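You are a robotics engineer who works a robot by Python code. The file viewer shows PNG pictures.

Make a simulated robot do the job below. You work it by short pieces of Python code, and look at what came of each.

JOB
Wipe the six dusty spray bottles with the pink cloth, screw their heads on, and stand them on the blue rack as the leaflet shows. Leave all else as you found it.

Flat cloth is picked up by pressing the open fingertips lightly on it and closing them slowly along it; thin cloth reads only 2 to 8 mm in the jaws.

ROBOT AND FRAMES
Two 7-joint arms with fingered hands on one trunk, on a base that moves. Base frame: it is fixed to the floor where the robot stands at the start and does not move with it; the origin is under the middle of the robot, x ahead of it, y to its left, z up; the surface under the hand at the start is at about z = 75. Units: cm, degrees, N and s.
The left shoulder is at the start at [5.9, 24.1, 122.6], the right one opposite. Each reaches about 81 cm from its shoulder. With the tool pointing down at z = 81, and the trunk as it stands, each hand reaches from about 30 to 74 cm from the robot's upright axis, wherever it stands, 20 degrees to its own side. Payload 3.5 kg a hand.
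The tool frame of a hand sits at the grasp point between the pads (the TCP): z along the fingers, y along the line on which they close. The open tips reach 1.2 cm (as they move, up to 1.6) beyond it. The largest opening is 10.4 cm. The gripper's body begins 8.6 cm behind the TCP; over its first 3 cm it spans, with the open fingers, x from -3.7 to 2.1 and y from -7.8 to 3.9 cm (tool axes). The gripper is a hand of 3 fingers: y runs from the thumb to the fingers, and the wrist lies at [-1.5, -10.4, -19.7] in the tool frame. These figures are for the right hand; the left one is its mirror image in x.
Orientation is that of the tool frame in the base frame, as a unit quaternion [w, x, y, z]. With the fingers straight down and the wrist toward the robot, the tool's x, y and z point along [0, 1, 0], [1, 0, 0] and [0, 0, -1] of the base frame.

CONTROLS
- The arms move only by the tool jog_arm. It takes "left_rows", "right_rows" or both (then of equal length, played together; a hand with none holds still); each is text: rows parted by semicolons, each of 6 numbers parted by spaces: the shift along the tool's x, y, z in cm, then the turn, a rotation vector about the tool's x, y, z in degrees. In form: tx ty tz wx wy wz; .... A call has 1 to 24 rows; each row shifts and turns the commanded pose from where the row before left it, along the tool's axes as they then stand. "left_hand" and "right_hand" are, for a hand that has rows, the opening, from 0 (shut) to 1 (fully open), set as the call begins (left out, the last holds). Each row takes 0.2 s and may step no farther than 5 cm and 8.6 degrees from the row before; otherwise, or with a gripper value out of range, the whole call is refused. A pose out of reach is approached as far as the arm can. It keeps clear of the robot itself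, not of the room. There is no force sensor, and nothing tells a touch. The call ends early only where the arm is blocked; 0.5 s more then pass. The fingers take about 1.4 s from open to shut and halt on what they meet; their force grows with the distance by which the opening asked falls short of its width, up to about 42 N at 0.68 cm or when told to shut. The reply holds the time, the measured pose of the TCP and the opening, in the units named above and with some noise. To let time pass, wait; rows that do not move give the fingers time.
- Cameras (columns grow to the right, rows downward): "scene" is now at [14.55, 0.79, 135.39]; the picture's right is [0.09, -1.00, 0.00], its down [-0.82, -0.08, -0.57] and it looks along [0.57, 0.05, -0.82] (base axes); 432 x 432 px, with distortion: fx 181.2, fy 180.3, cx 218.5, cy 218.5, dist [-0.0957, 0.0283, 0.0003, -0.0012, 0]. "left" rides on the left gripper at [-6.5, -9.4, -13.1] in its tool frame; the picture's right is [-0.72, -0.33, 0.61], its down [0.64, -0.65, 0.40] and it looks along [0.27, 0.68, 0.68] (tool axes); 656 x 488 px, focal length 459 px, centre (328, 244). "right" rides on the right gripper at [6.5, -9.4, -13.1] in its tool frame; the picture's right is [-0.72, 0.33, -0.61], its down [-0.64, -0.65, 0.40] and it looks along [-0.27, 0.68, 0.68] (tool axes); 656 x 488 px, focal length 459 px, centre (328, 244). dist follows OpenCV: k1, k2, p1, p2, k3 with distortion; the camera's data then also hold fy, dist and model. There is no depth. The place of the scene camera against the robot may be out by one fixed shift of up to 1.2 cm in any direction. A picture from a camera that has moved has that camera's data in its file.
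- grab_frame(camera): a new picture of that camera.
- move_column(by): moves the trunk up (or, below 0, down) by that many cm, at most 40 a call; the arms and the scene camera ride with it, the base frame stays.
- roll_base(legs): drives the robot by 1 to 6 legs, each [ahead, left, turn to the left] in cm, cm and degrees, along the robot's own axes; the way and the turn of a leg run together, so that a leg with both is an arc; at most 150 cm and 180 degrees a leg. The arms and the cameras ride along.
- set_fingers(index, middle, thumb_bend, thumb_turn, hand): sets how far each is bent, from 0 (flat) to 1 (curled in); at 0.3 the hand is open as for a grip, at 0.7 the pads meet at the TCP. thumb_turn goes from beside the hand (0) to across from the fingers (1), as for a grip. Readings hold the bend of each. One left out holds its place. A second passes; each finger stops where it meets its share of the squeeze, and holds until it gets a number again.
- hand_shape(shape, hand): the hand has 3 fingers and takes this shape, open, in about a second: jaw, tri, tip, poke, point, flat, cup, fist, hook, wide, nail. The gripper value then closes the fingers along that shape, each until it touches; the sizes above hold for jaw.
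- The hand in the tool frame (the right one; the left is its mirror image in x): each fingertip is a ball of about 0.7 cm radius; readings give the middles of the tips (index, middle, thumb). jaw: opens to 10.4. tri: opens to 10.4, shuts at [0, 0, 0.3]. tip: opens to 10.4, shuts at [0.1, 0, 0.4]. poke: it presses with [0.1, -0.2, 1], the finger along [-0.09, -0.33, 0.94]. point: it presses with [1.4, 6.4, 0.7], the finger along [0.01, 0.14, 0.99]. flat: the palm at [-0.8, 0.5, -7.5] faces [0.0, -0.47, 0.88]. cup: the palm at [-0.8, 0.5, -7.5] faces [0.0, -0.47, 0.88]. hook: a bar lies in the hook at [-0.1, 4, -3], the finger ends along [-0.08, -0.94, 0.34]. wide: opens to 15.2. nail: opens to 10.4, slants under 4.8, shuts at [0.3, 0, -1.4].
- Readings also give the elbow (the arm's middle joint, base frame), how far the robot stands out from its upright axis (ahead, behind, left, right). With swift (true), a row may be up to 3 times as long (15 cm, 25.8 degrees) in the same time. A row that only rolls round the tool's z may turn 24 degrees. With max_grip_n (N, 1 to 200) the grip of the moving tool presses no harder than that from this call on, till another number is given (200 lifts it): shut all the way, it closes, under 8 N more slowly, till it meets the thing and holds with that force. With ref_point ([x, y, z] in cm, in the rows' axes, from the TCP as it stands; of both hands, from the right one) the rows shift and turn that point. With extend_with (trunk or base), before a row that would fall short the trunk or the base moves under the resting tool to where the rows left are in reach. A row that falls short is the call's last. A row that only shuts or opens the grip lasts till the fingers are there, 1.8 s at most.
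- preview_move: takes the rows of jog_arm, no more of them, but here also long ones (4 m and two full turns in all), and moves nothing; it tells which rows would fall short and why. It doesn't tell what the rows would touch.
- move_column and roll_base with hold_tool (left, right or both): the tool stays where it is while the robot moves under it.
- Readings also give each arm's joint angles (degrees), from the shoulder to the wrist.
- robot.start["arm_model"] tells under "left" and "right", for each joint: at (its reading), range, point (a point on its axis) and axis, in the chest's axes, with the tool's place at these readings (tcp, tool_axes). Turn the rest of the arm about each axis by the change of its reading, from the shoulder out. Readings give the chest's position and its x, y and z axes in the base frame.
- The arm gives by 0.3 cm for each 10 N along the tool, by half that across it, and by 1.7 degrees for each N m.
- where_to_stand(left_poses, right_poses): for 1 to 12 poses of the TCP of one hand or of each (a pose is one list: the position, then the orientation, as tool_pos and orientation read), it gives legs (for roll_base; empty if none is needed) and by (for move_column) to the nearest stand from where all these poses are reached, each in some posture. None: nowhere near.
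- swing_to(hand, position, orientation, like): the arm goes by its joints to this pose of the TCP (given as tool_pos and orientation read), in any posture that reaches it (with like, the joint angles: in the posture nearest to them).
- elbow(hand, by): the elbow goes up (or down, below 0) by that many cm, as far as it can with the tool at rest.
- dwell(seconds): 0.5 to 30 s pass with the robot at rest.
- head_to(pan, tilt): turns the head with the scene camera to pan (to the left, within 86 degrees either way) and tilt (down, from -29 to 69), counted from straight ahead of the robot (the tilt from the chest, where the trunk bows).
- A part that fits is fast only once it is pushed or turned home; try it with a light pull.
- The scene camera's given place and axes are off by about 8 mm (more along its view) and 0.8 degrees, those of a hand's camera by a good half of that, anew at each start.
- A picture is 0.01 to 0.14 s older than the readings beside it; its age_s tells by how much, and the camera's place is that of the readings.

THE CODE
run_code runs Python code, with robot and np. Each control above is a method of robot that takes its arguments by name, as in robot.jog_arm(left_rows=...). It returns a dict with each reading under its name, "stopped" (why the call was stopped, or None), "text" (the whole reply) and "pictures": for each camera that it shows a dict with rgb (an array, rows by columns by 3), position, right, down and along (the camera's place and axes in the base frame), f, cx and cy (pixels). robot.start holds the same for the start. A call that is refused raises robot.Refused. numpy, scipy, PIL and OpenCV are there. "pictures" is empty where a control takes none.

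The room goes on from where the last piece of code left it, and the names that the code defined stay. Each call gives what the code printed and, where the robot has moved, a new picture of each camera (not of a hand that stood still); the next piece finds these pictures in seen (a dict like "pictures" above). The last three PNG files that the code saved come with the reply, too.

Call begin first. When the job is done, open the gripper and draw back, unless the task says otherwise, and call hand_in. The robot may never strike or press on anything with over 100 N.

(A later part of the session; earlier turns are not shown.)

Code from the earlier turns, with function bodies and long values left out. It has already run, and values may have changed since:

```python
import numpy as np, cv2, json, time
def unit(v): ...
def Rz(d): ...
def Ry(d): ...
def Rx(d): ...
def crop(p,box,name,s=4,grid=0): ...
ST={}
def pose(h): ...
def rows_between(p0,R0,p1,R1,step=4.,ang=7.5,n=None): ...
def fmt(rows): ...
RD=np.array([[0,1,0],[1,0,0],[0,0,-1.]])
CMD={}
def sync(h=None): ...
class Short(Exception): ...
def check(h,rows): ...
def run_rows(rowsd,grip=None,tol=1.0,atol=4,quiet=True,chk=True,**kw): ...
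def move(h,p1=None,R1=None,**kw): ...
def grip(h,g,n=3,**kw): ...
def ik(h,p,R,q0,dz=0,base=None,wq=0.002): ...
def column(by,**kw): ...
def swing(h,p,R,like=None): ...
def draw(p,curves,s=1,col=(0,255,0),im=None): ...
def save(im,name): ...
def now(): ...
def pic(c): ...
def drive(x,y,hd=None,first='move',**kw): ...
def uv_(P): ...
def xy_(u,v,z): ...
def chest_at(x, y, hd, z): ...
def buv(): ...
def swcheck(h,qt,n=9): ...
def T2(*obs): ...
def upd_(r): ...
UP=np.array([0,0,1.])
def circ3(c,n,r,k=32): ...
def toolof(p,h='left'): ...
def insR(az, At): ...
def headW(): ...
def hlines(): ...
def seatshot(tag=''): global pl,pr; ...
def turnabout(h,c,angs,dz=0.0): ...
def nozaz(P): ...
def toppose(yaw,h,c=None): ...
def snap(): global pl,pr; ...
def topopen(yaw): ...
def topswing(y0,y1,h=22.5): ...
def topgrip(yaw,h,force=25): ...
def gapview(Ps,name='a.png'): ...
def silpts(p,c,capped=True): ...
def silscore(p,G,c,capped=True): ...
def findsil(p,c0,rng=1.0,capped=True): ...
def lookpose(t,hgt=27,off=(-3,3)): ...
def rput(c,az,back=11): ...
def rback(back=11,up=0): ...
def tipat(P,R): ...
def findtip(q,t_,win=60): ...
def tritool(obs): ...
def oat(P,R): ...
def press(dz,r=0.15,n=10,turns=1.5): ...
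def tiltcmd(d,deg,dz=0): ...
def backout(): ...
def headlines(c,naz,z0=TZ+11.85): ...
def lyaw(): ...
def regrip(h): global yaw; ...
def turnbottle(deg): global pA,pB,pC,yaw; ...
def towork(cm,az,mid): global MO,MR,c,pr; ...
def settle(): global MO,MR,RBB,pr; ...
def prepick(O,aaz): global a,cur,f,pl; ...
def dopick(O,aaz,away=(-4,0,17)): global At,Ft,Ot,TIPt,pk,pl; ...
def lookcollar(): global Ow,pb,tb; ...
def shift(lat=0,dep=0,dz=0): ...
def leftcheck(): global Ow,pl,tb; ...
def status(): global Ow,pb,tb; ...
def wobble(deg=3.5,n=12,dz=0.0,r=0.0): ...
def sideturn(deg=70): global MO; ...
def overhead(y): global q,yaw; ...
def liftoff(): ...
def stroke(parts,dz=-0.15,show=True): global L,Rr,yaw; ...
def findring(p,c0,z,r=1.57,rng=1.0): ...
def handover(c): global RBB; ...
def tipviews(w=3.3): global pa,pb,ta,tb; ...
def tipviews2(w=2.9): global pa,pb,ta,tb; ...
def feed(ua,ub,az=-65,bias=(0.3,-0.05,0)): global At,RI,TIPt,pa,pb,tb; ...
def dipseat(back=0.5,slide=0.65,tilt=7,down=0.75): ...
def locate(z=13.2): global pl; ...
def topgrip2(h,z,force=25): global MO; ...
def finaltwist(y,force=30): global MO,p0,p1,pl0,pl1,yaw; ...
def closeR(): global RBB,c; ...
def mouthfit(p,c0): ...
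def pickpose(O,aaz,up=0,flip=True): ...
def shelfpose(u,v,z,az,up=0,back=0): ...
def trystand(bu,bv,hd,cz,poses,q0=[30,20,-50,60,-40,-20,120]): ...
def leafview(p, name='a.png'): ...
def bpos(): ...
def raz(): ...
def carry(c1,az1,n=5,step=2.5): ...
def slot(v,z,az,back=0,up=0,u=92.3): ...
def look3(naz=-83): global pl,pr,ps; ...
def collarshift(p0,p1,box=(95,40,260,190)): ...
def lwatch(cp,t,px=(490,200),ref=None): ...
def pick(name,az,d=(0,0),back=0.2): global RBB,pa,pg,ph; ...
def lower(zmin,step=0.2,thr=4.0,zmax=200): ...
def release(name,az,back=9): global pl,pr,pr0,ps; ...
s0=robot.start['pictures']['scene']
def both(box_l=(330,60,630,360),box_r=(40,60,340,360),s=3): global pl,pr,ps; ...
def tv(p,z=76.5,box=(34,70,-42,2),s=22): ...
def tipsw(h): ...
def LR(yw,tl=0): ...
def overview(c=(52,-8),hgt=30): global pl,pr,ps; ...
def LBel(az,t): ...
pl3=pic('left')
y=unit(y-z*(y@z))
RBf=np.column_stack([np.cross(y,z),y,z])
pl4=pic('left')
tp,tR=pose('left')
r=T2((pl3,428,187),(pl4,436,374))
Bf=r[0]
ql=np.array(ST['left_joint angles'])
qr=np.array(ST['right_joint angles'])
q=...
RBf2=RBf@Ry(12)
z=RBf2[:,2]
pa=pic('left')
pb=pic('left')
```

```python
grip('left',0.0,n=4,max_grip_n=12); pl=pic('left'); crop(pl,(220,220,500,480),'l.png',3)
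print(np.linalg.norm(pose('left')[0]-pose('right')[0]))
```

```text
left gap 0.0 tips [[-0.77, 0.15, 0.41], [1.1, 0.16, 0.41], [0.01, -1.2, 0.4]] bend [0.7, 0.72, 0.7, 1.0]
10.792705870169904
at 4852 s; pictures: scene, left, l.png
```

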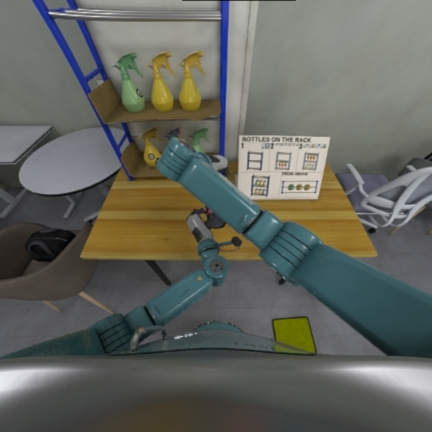

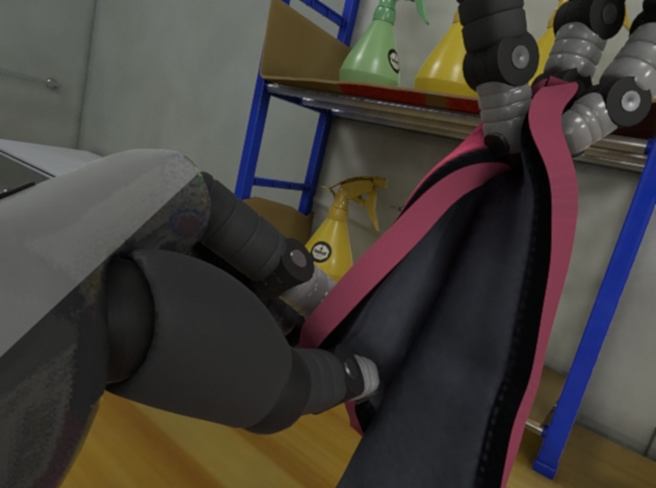

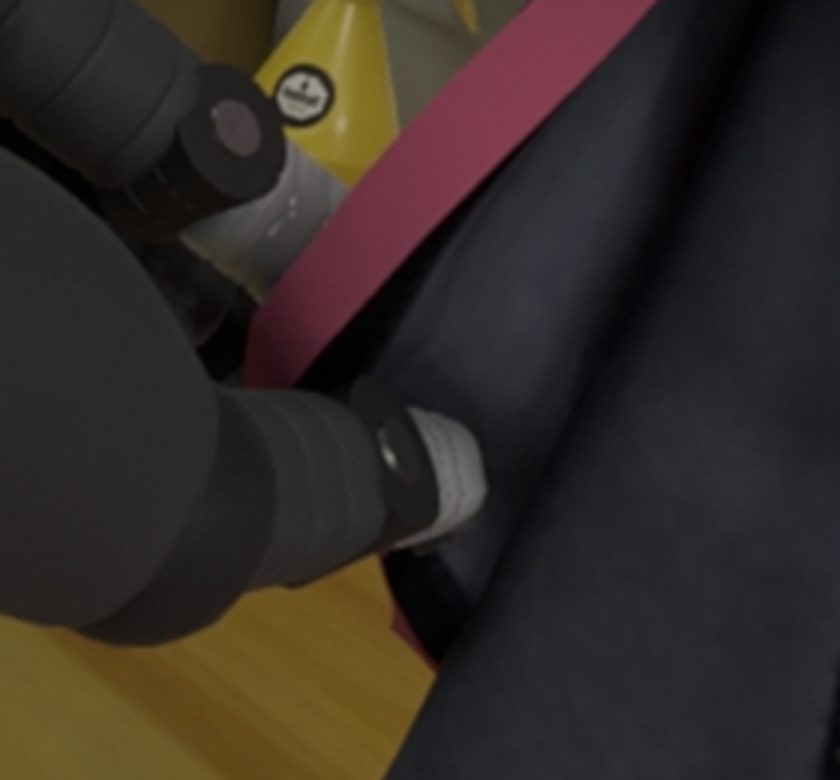

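```python
from scipy.spatial.transform import Rotation as Rot_, Slerp
def HR(roll,tl=10,yw=0):  # roll>0: fingers point to the left
    return Rz(7.3+yw)@Rx(roll)@RD@Rx(-tl)
print(HR(35)[:,2],HR(-20)[:,2])
def keypts(h,p,R):
    s=1 if h=='right' else -1
    K=[((6.5*s,-9.4,-13.1),3.0),((3*s,-10,-15),1.5),((-1.5*s,-10.4,-19.7),6),((-0.8*s,-5,-13),4.5),((-0.8*s,0,-8),3.5),((0,2,-4),2.5),((0,-3,-5),2)]
    return [(p+R@np.array(k),r) for k,r in K]
def clear2(L,R_):
    return min(np.linalg.norm(a-b)-ra-rb for a,ra in keypts('left',*L) for b,rb in keypts('right',*R_))
def rows2(wL,wR,step=2.5,ang=7.5):
    out={'left':[],'right':[]}; cur={'left':CMD['left'],'right':CMD['right']}; cl=[]
    for a,b in zip(wL,wR):
        n=max(len(rows_between(*cur['left'],*a,step=step,ang=ang)),len(rows_between(*cur['right'],*b,step=step,ang=ang)))
        for s in np.linspace(0,1,4)[1:]:
            I=lambda c,t:(c[0]+(t[0]-c[0])*s,Slerp([0,1],Rot_.from_matrix([c[1],t[1]]))(s).as_matrix())
            L,R_=I(cur['left'],a),I(cur['right'],b); cl.append((round(clear2(L,R_),1),round(np.linalg.norm(L[0]-R_[0]),1)))
        out['left']+=list(rows_between(*cur['left'],*a,n=n)); out['right']+=list(rows_between(*cur['right'],*b,n=n))
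        cur={'left':a,'right':b}
    return out,cl
sync('left'); sync('right')
Rl1=Slerp([0,1],Rot_.from_matrix([CMD['left'][1],HR(-20)]))(0.45).as_matrix()
wL=[(xy_(48.5,-1.5,97),Rl1),(xy_(50,-1,101),HR(-20))]
wR=[(xy_(50,-11,103),HR(15,10,-18)),(xy_(50,-13,101),HR(35))]
rr,cl=rows2(wL,wR); print(len(rr['left']),len(rr['right']),[tuple(map(float,c)) for c in cl]); print(rr['left'][0])
for h in rr:
    try: check(h,rr[h]); print(h,'ok')
    except Short as e: print(h,e)
```

```text
[ 0.1   0.58 -0.81] [ 0.22 -0.31 -0.93]
9 9 [(7.6, 10.5), (6.4, 10.7), (5.2, 11.3), (2.0, 11.1), (1.8, 11.4), (4.9, 12.0)]
[np.float64(-0.2596060044984828), np.float64(1.0059748356294311), np.float64(-0.10142402393914499), np.float64(5.676602243753786), np.float64(2.54406415403349), np.float64(3.817205600313815)]
left left hand would fall short: row 9 (row 9: the arm would meet the other arm; short by 0.3 cm and 3.0 degrees; the last pose is in reach with the trunk moved by 5.0 cm; with extend_with the robot looks for a place from which the rows are in reach)
left fingertips at the last pose, as now bent (base frame): [[50.1, 4.3, 101.1], [49.6, 6.2, 100.5], [48.8, 5.0, 100.6]]
right ok
at 4854 s; pictures: scene
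```

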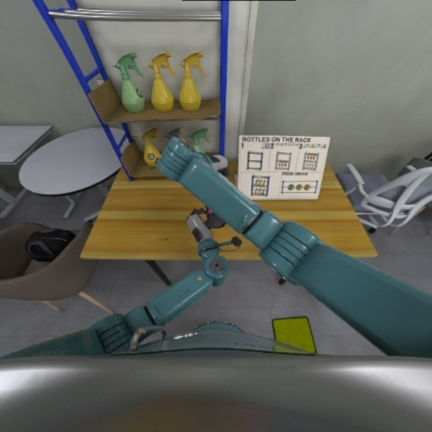

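```python
def go2(wL,wR,step=2.5,ang=7.5,minclear=2.5):
    rr,cl=rows2(wL,wR,step,ang); print(len(rr['left']),'rows; clear',min(c[0] for c in cl),'dist',min(c[1] for c in cl),max(c[1] for c in cl))
    if min(c[0] for c in cl)<minclear: raise Short('hands too near')
    for i in range(0,len(rr['left']),24):
        a,b=rr['left'][i:i+24],rr['right'][i:i+24]
        t=robot.preview_move(left_rows=fmt(a),right_rows=fmt(b))['text']
        if 'fall short' in t: print(t); raise Short('short')
        run_rows({'left':a,'right':b},chk=False)
    print(uv_(pose('left')[0]),uv_(pose('right')[0]),ST['left_joint angles'],ST['right_joint angles'])
go2([(xy_(48,-2.5,96),CMD['left'][1])],[(xy_(50,-10.5,103),HR(35))])
go2([(xy_(49,-0.5,98),Rl1),(xy_(50,-1,101),HR(-22))],[(xy_(50,-11.5,102),HR(35)),(xy_(50,-13,101),HR(35))])
ps=pic('scene'); crop(ps,(150,150,290,280),'s.png',7,10); print(now(),ST['left_fingertips'],ST['right_fingertips'])
```

```text
8 rows; clear 7.6 dist 10.5 10.8
[47.89 -2.53 96.1 ] [ 49.91 -10.44 103.13] [14.5, 1.3, -50.1, 80.8, -78.5, -67.3, 147.5] [34.2, 18.5, -39.5, 103.0, 19.1, -60.1, 62.8]
9 rows; clear 4.6 dist 10.9 12.0
[ 49.87  -1.03 101.03] [ 50.03 -12.96 101.03] [43.3, 27.4, -52.2, 103.4, 19.0, -64.5, 67.2] [31.9, 21.8, -38.4, 102.2, 21.2, -55.9, 60.9]
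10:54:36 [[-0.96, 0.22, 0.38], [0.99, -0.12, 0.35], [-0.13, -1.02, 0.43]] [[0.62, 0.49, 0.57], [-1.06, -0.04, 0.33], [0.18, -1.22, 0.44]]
at 4860 s; pictures: scene, right, left, s.png
```

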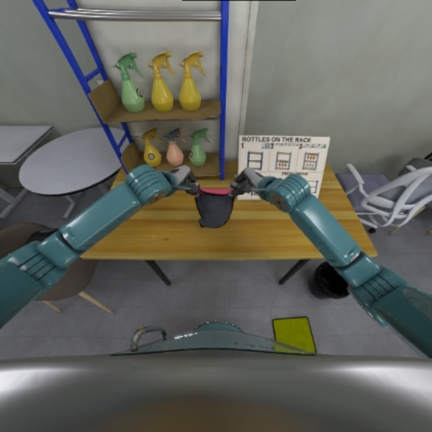

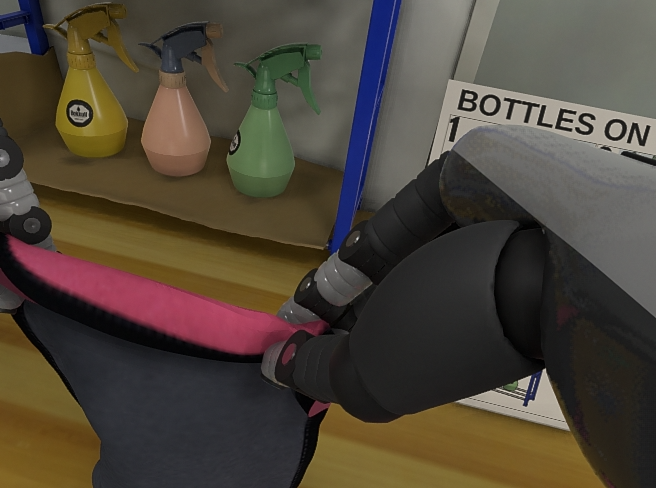

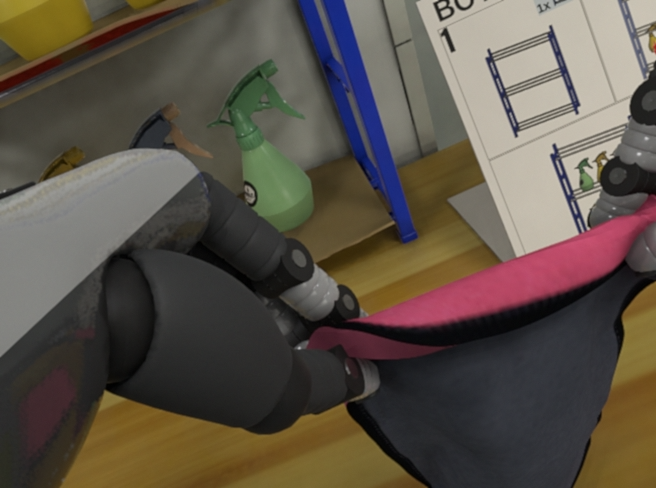

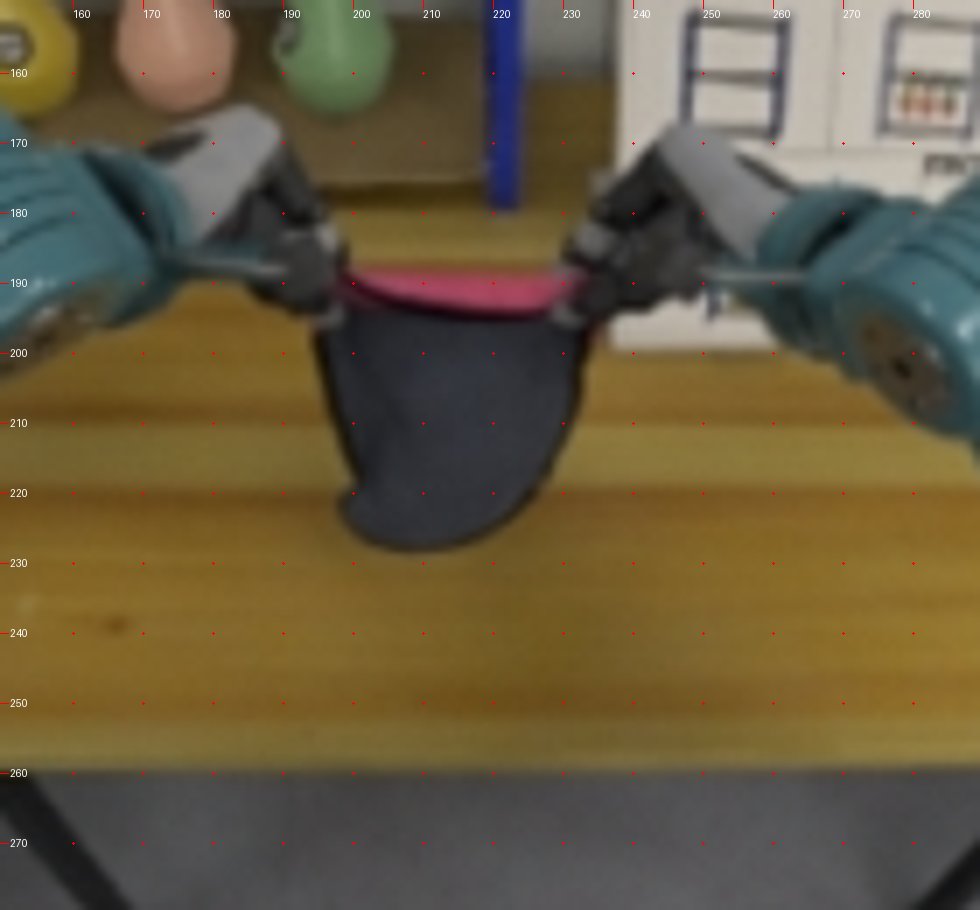

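```python
def both_at(u,z,tl=10,v=-20,d=12.2,yw=-4):
    c=xy_(u,v,z); e=Rz(7.3+yw)@np.array([0,1.,0])
    return (c+e*d/2,HR(-22,tl,yw)),(c-e*d/2,HR(35,tl,yw))
def seq(L,**kw):
    W=[both_at(*a) for a in L]; go2([w[0] for w in W],[w[1] for w in W],**kw)
x,y,_=xy_(-9,-18,0); drive(x,y,7.3); sync('right'); sync('left'); print(buv(),uv_(pose('left')[0]),uv_(pose('right')[0]))
seq([(34,101,5)],step=2.5)
column(-9); sync('right'); sync('left')
seq([(34.5,88,5)],step=2)
ps=pic('scene'); crop(ps,(150,170,290,300),'s.png',7,10); print(now())
```

```text
base [-6.75, -18.72, 7.2] L [ 46.4   -5.09 100.94] R [ 47.82 -16.82 101.1 ]
[ -9.07 -17.71] [ 45.38 -10.95 100.94] [ 45.3  -22.76 101.1 ]
5 rows; clear 5.6 dist 11.9 12.2
[ 34.47 -13.86 100.93] [ 33.45 -26.22 100.93] [36.6, 30.5, -55.4, 123.1, 17.8, -75.6, 71.6] [14.1, 32.2, -34.1, 128.9, 16.7, -65.3, 68.8]
chest [-2.44, -18.26, 122.54] [0.9854, 0.1277, -0.1123] L [35.86 -9.47 92.01] R [ 36.7  -21.63  92.06]
3 rows; clear 6.4 dist 12.2 12.2
[ 35.02 -13.94  88.04] [ 34.   -26.2   87.93] [19.5, 19.1, -39.3, 121.3, 8.8, -73.8, 52.5] [4.6, 21.9, -25.0, 126.1, 13.8, -61.1, 54.2]
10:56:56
at 4878 s; pictures: scene, right, left, s.png
```

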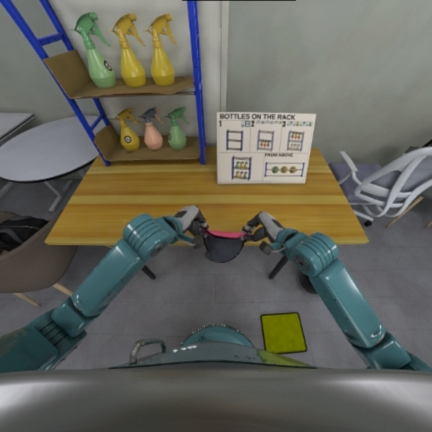

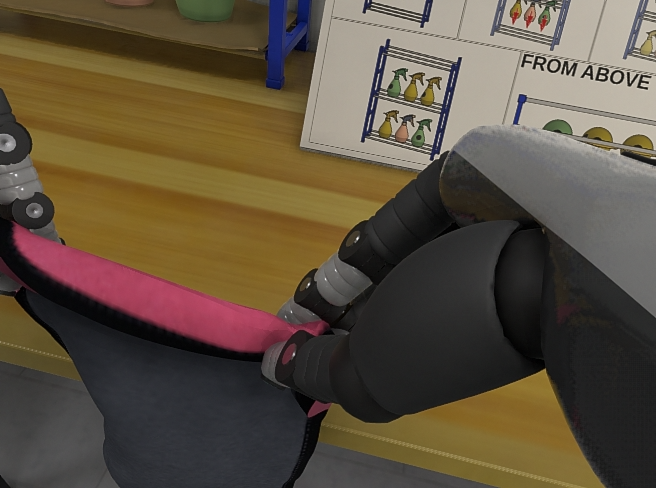

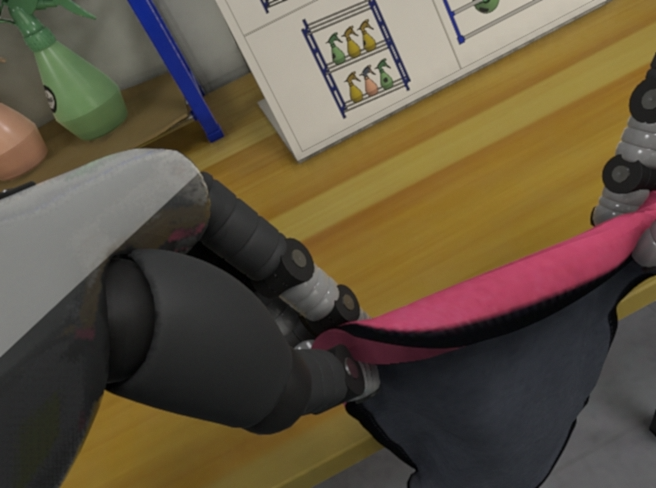

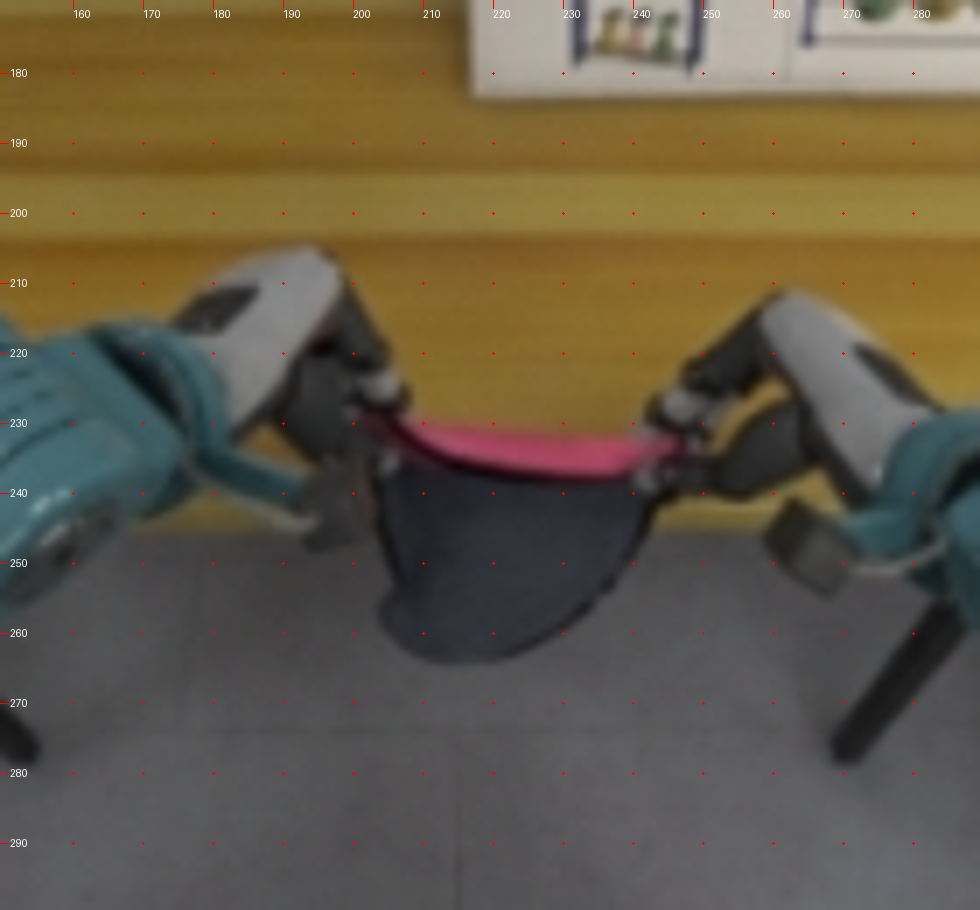

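```python
seq([(35.5,82,5),(42,80,0),(50,79.5,-5)],step=2)
ps=pic('scene'); crop(ps,(150,160,290,290),'s.png',7,10); print(now())
```

```text
13 rows; clear 6.4 dist 12.2 12.2
[ 50.52 -13.86  79.63] [ 49.71 -26.23  79.56] [44.9, 7.6, -39.1, 63.0, 32.4, -53.1, 30.5] [36.4, 15.6, -32.5, 70.6, 42.5, -45.7, 31.6]
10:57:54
at 4886 s; pictures: scene, right, left, s.png
```

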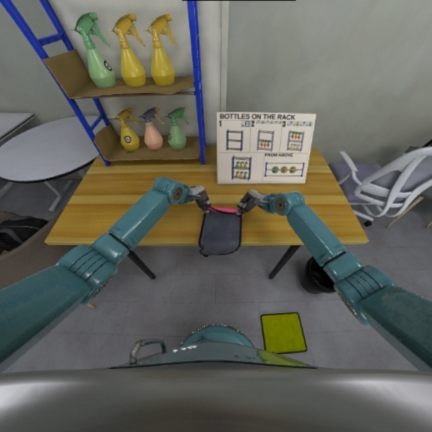

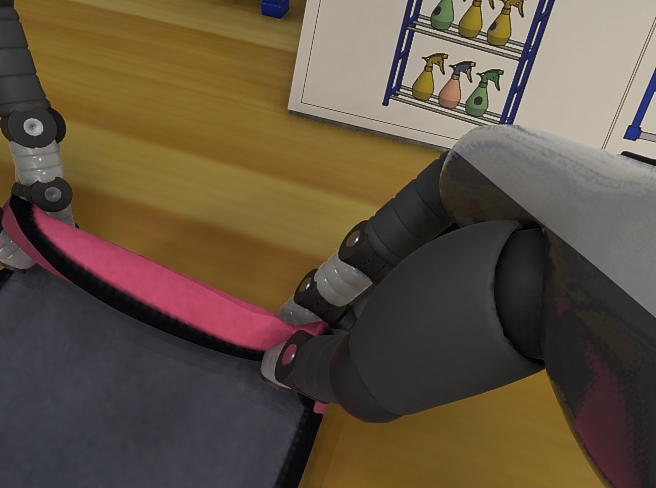

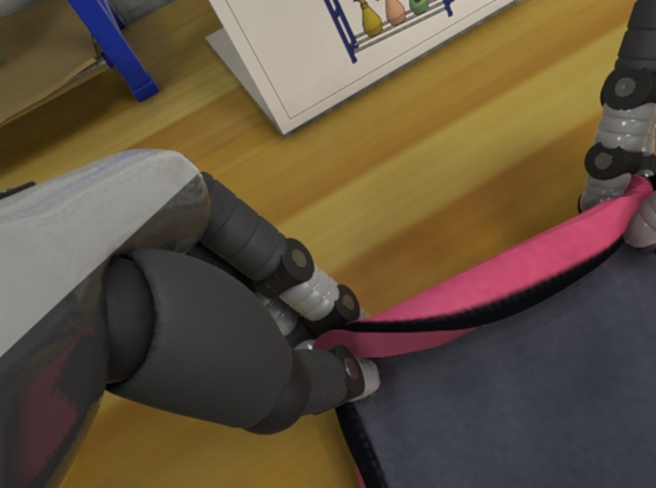

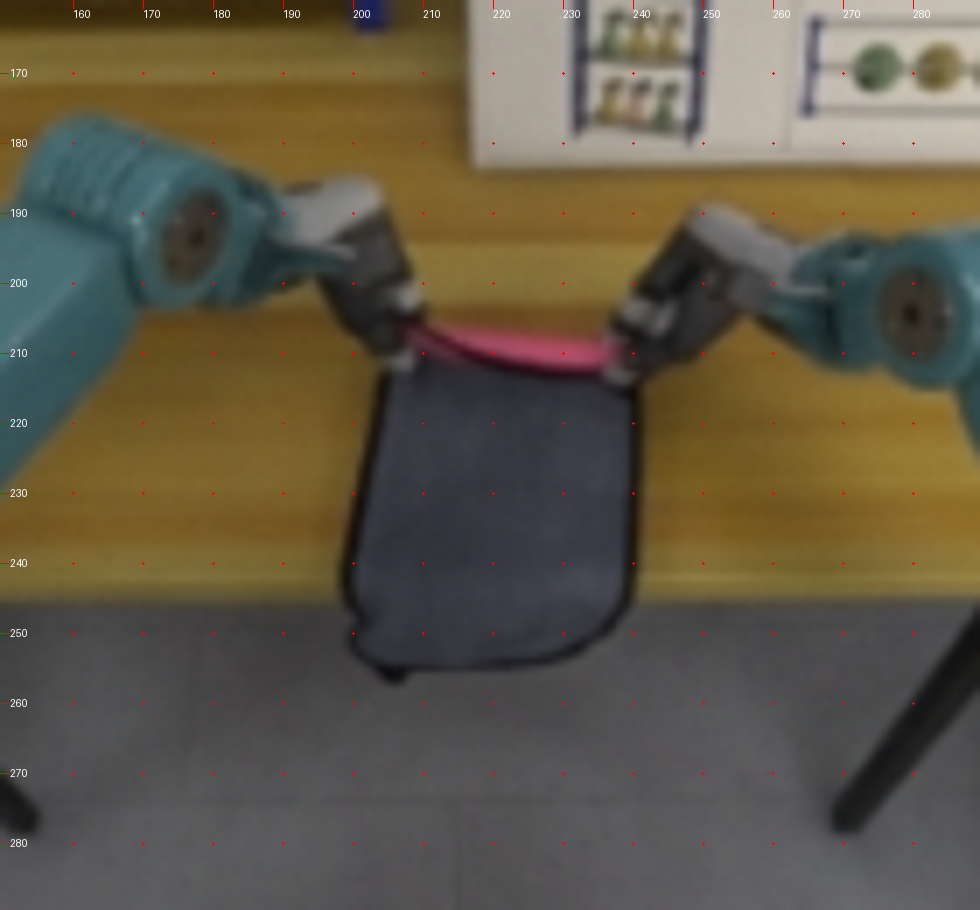

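```python
x,y,_=xy_(-1,-17.7,0); drive(x,y,ST['robot x, y, heading'][2]); sync('right'); sync('left')
print(uv_(pose('left')[0]),uv_(pose('right')[0]))
ps=pic('scene'); crop(ps,(150,160,290,290),'s.png',7,10); save(tv(ps,76,(32,70,-40,0),22),'a.png'); print(now())
```

```text
base [1.12, -17.93, 7.3] L [59.92 -6.43 79.6 ] R [ 60.51 -18.66  79.59]
[ 58.61 -14.01  79.6 ] [ 57.65 -26.2   79.59]
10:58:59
at 4895 s; pictures: scene, right, left, s.png, a.png
```

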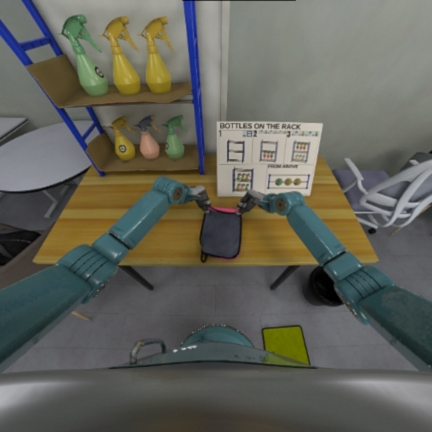

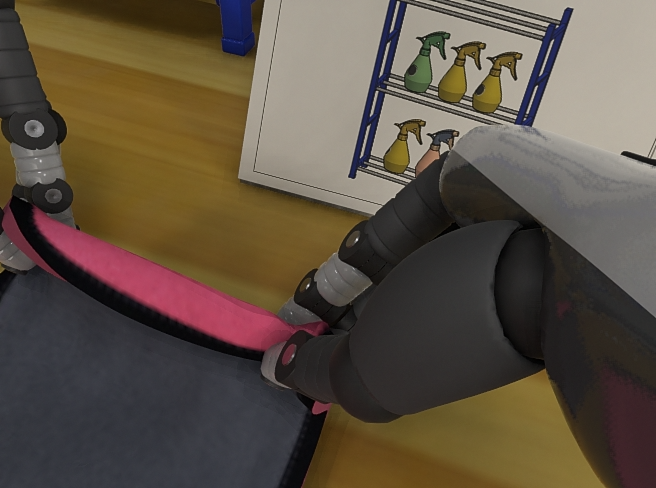

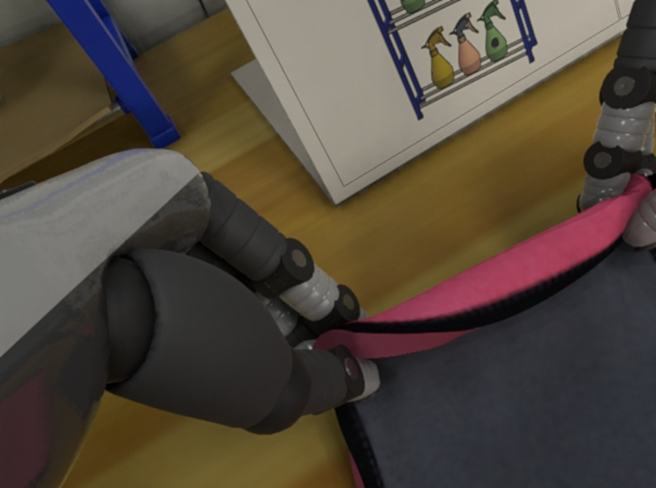

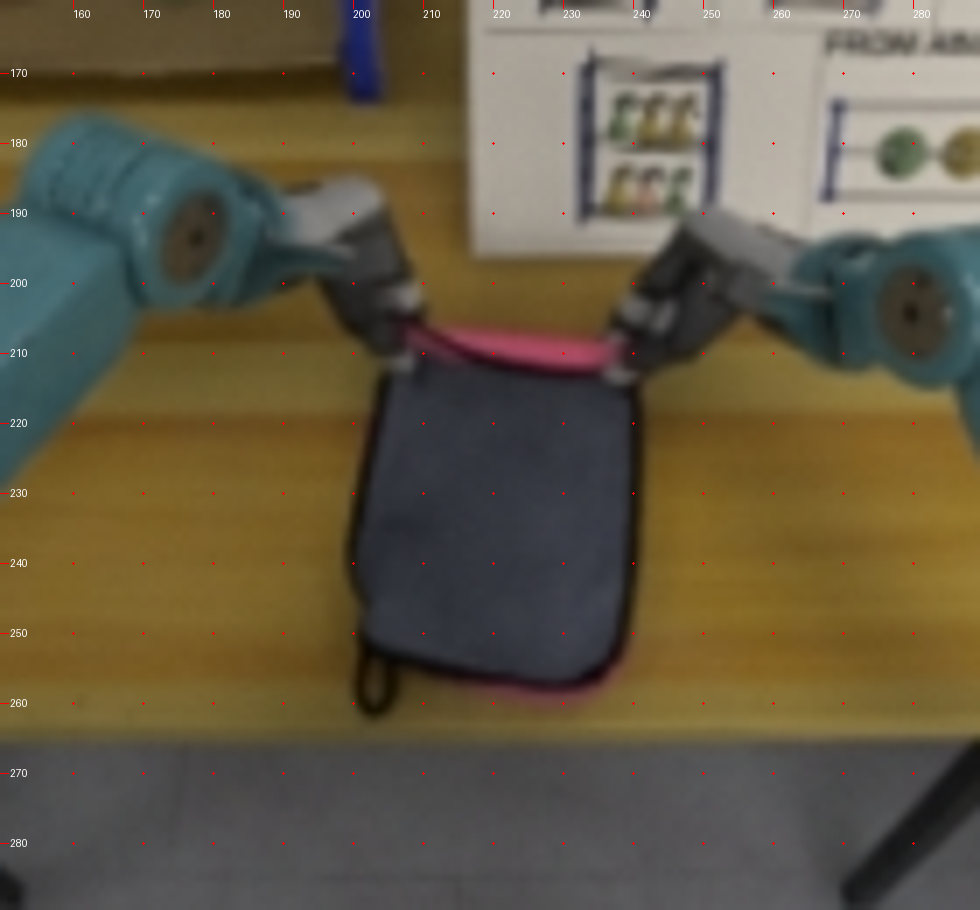

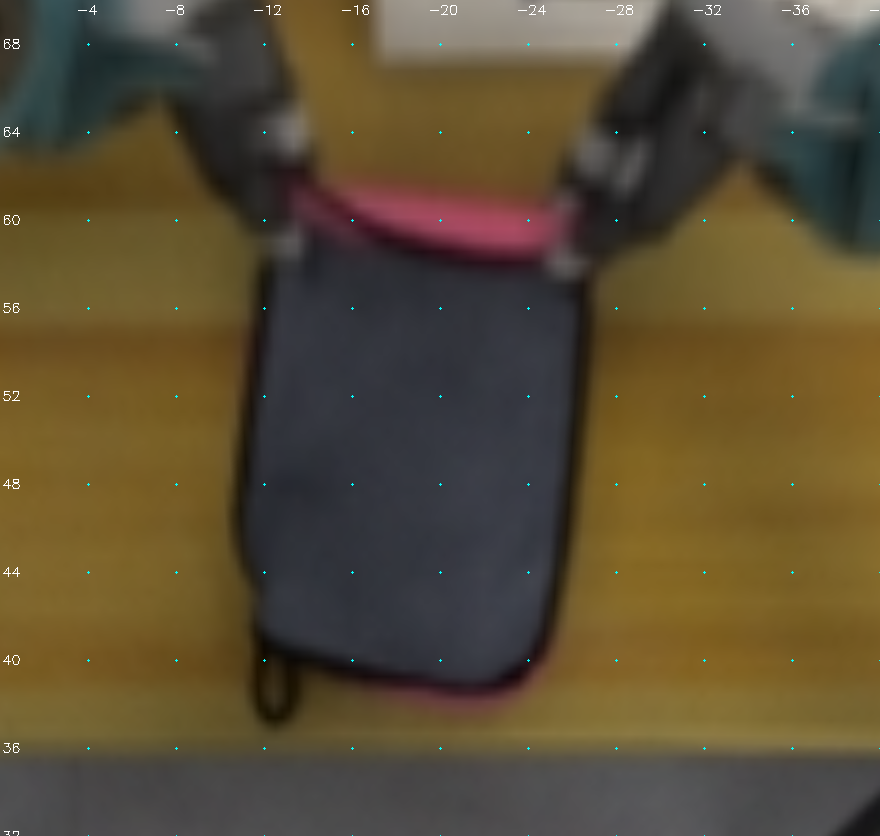

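```python
seq([(57,81.5,0),(54.5,83.5,5)],step=1.5)
x,y,_=xy_(-8,-17.7,0); drive(x,y,ST['robot x, y, heading'][2]); sync('right'); sync('left')
p1=pic('scene')
seq([(44,81.5,25),(41.3,78.8,38)],step=1.5)
ps=pic('scene'); save(np.hstack([tv(p1,76,(30,66,-40,0),22),tv(ps,76,(30,66,-40,0),22)]),'a.png'); print(now())
```

```text
5 rows; clear 6.4 dist 12.2 12.2
[ 54.58 -13.81  83.56] [ 54.21 -26.18  83.49] [33.0, 13.2, -37.8, 89.5, 17.3, -57.1, 43.8] [23.9, 17.6, -28.4, 94.2, 23.6, -48.8, 47.0]
base [-5.59, -18.42, 7.5] L [49.27 -7.31 83.6 ] R [ 50.18 -19.67  83.57]
6 rows; clear -0.8 dist 12.2 12.3
Traceback (most recent call last):
  File "code586", line 4, in <module>
    seq([(44,81.5,25),(41.3,78.8,38)],step=1.5)
    ~~~^^^^^^^^^^^^^^^^^^^^^^^^^^^^^^^^^^^^^^^^
  File "code583", line 5, in seq
    W=[both_at(*a) for a in L]; go2([w[0] for w in W],[w[1] for w in W],**kw)
                                ~~~^^^^^^^^^^^^^^^^^^^^^^^^^^^^^^^^^^^^^^^^^^
  File "code582", line 3, in go2
    if min(c[0] for c in cl)<minclear: raise Short('hands too near')
                                       ^^^^^^^^^^^^^^^^^^^^^^^^^^^^^
Short: hands too near
at 4907 s; pictures: scene, right, left
```

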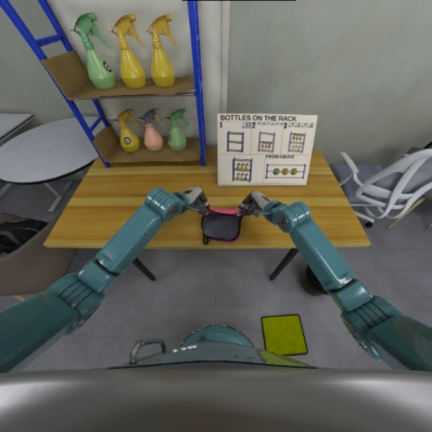

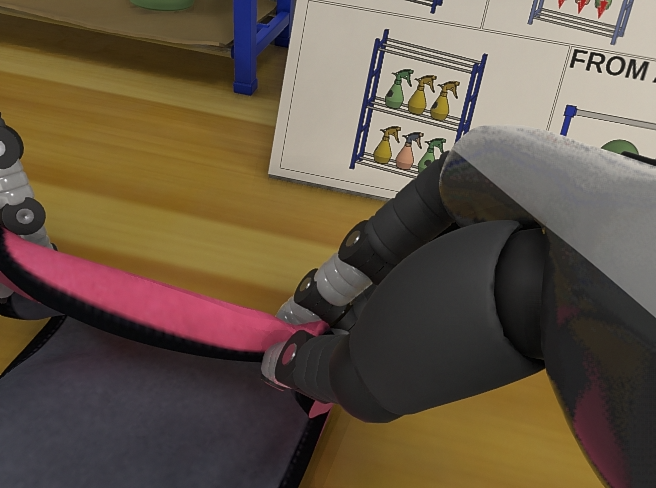

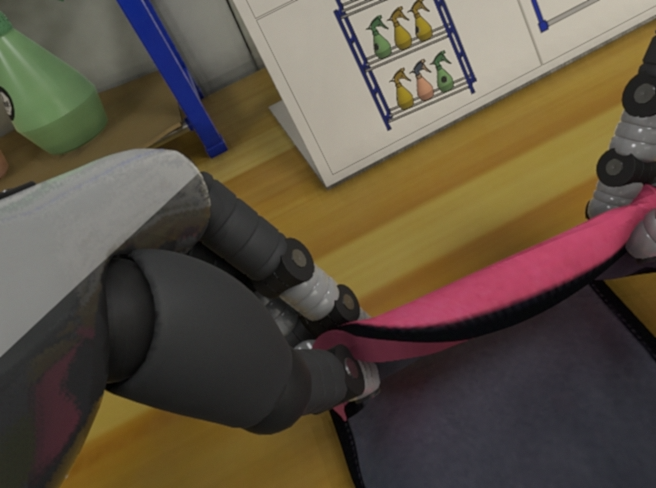

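```python
def HR(roll,tl=10,yw=0): return Rz(7.3+yw)@Ry(-tl)@Rx(roll)@RD
seq([(44,81.5,22),(41.3,78.8,36)],step=1.5)
ps=pic('scene'); save(np.hstack([tv(p1,76,(30,66,-40,0),22),tv(ps,76,(30,66,-40,0),22)]),'a.png'); print(now())
print([uv_(w) for w in tipsw('left')],[uv_(w) for w in tipsw('right')])
```

```text
6 rows; clear 6.9 dist 12.2 12.3
[ 41.53 -14.08  78.77] [ 40.91 -26.11  78.82] [2.9, 6.9, -27.7, 91.7, -24.2, -11.0, 47.9] [0.6, 14.2, -24.1, 90.9, 1.9, 0.3, 36.9]
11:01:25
[array([ 41.88, -15.03,  78.94]), array([ 41.93, -13.29,  78.18]), array([ 41.06, -14.15,  77.96])] [array([ 41.38, -25.31,  79.07]), array([ 41.31, -26.88,  78.  ]), array([ 40.14, -25.59,  77.99])]
at 4913 s; pictures: scene, right, left, a.png
```

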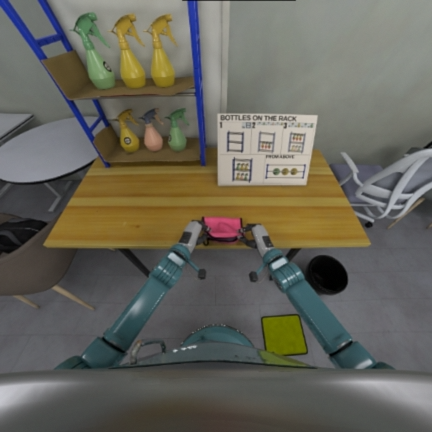

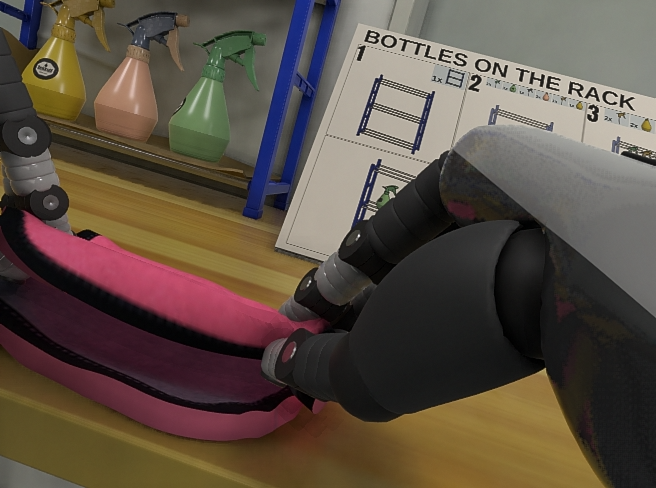

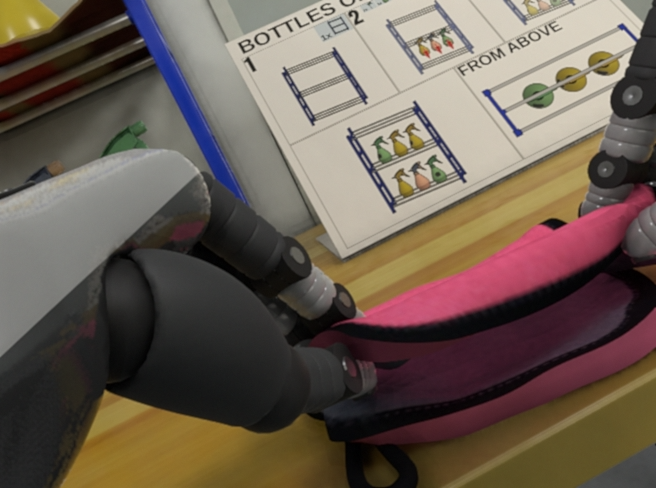

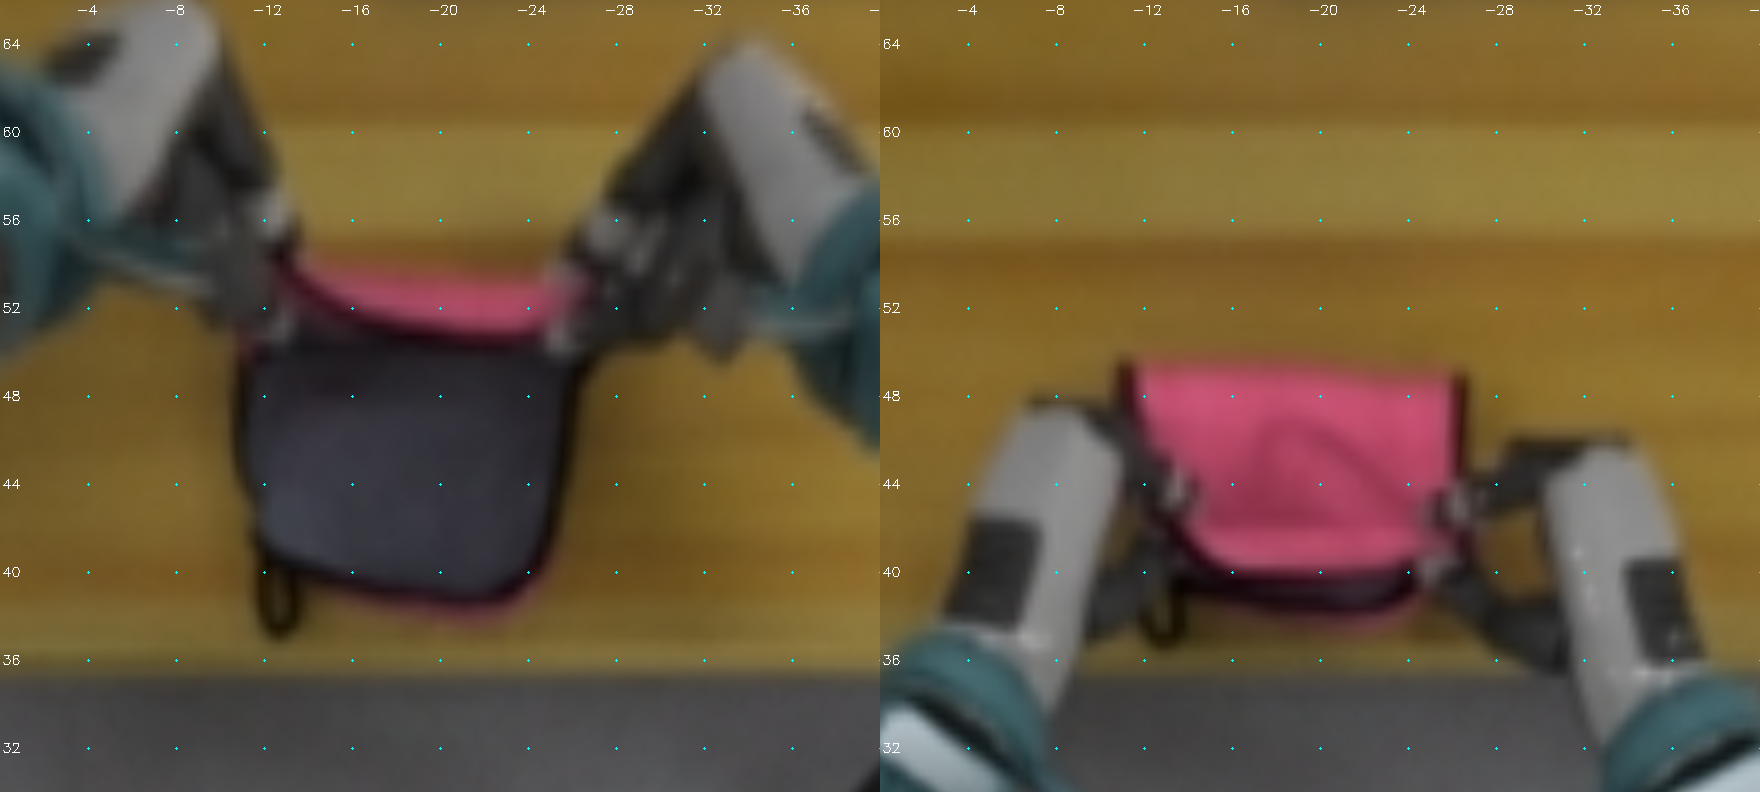

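```python
z3='0 0 0 0 0 0; 0 0 0 0 0 0; 0 0 0 0 0 0; 0 0 0 0 0 0'
upd_(robot.jog_arm(left_rows=z3,right_rows=z3,left_hand=0.25,right_hand=0.25)); sync('left'); sync('right')
print(ST['left_fingertips'],ST['right_fingertips'])
(pl_,Rl_),(pr_,Rr_)=CMD['left'],CMD['right']
go2([(pl_+xy_(-2,3,0.5),Rl_),(pl_+xy_(-4,6,3),Rl_)],[(pr_+xy_(-2,-3,0.5),Rr_),(pr_+xy_(-4,-6,3),Rr_)],step=1.2)
ps=pic('scene'); save(np.hstack([tv(s0,76,(30,66,-40,0),22),tv(ps,76,(30,66,-40,0),22)]),'a.png'); print(now())
```

```text
[[-0.53, 2.0, 0.44], [1.04, 2.02, 0.49], [-0.02, -2.25, 0.33]] [[0.63, 1.97, 0.46], [-1.15, 1.94, 0.4], [0.03, -2.14, 0.31]]
8 rows; clear 9.4 dist 14.2 24.2
[37.65 -8.01 81.86] [ 36.95 -32.06  81.7 ] [-5.2, 19.0, -25.9, 107.7, -18.6, -15.0, 49.5] [-8.9, 25.7, -19.8, 104.9, 6.0, -1.4, 40.2]
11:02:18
at 4920 s; pictures: scene, right, left, a.png
```

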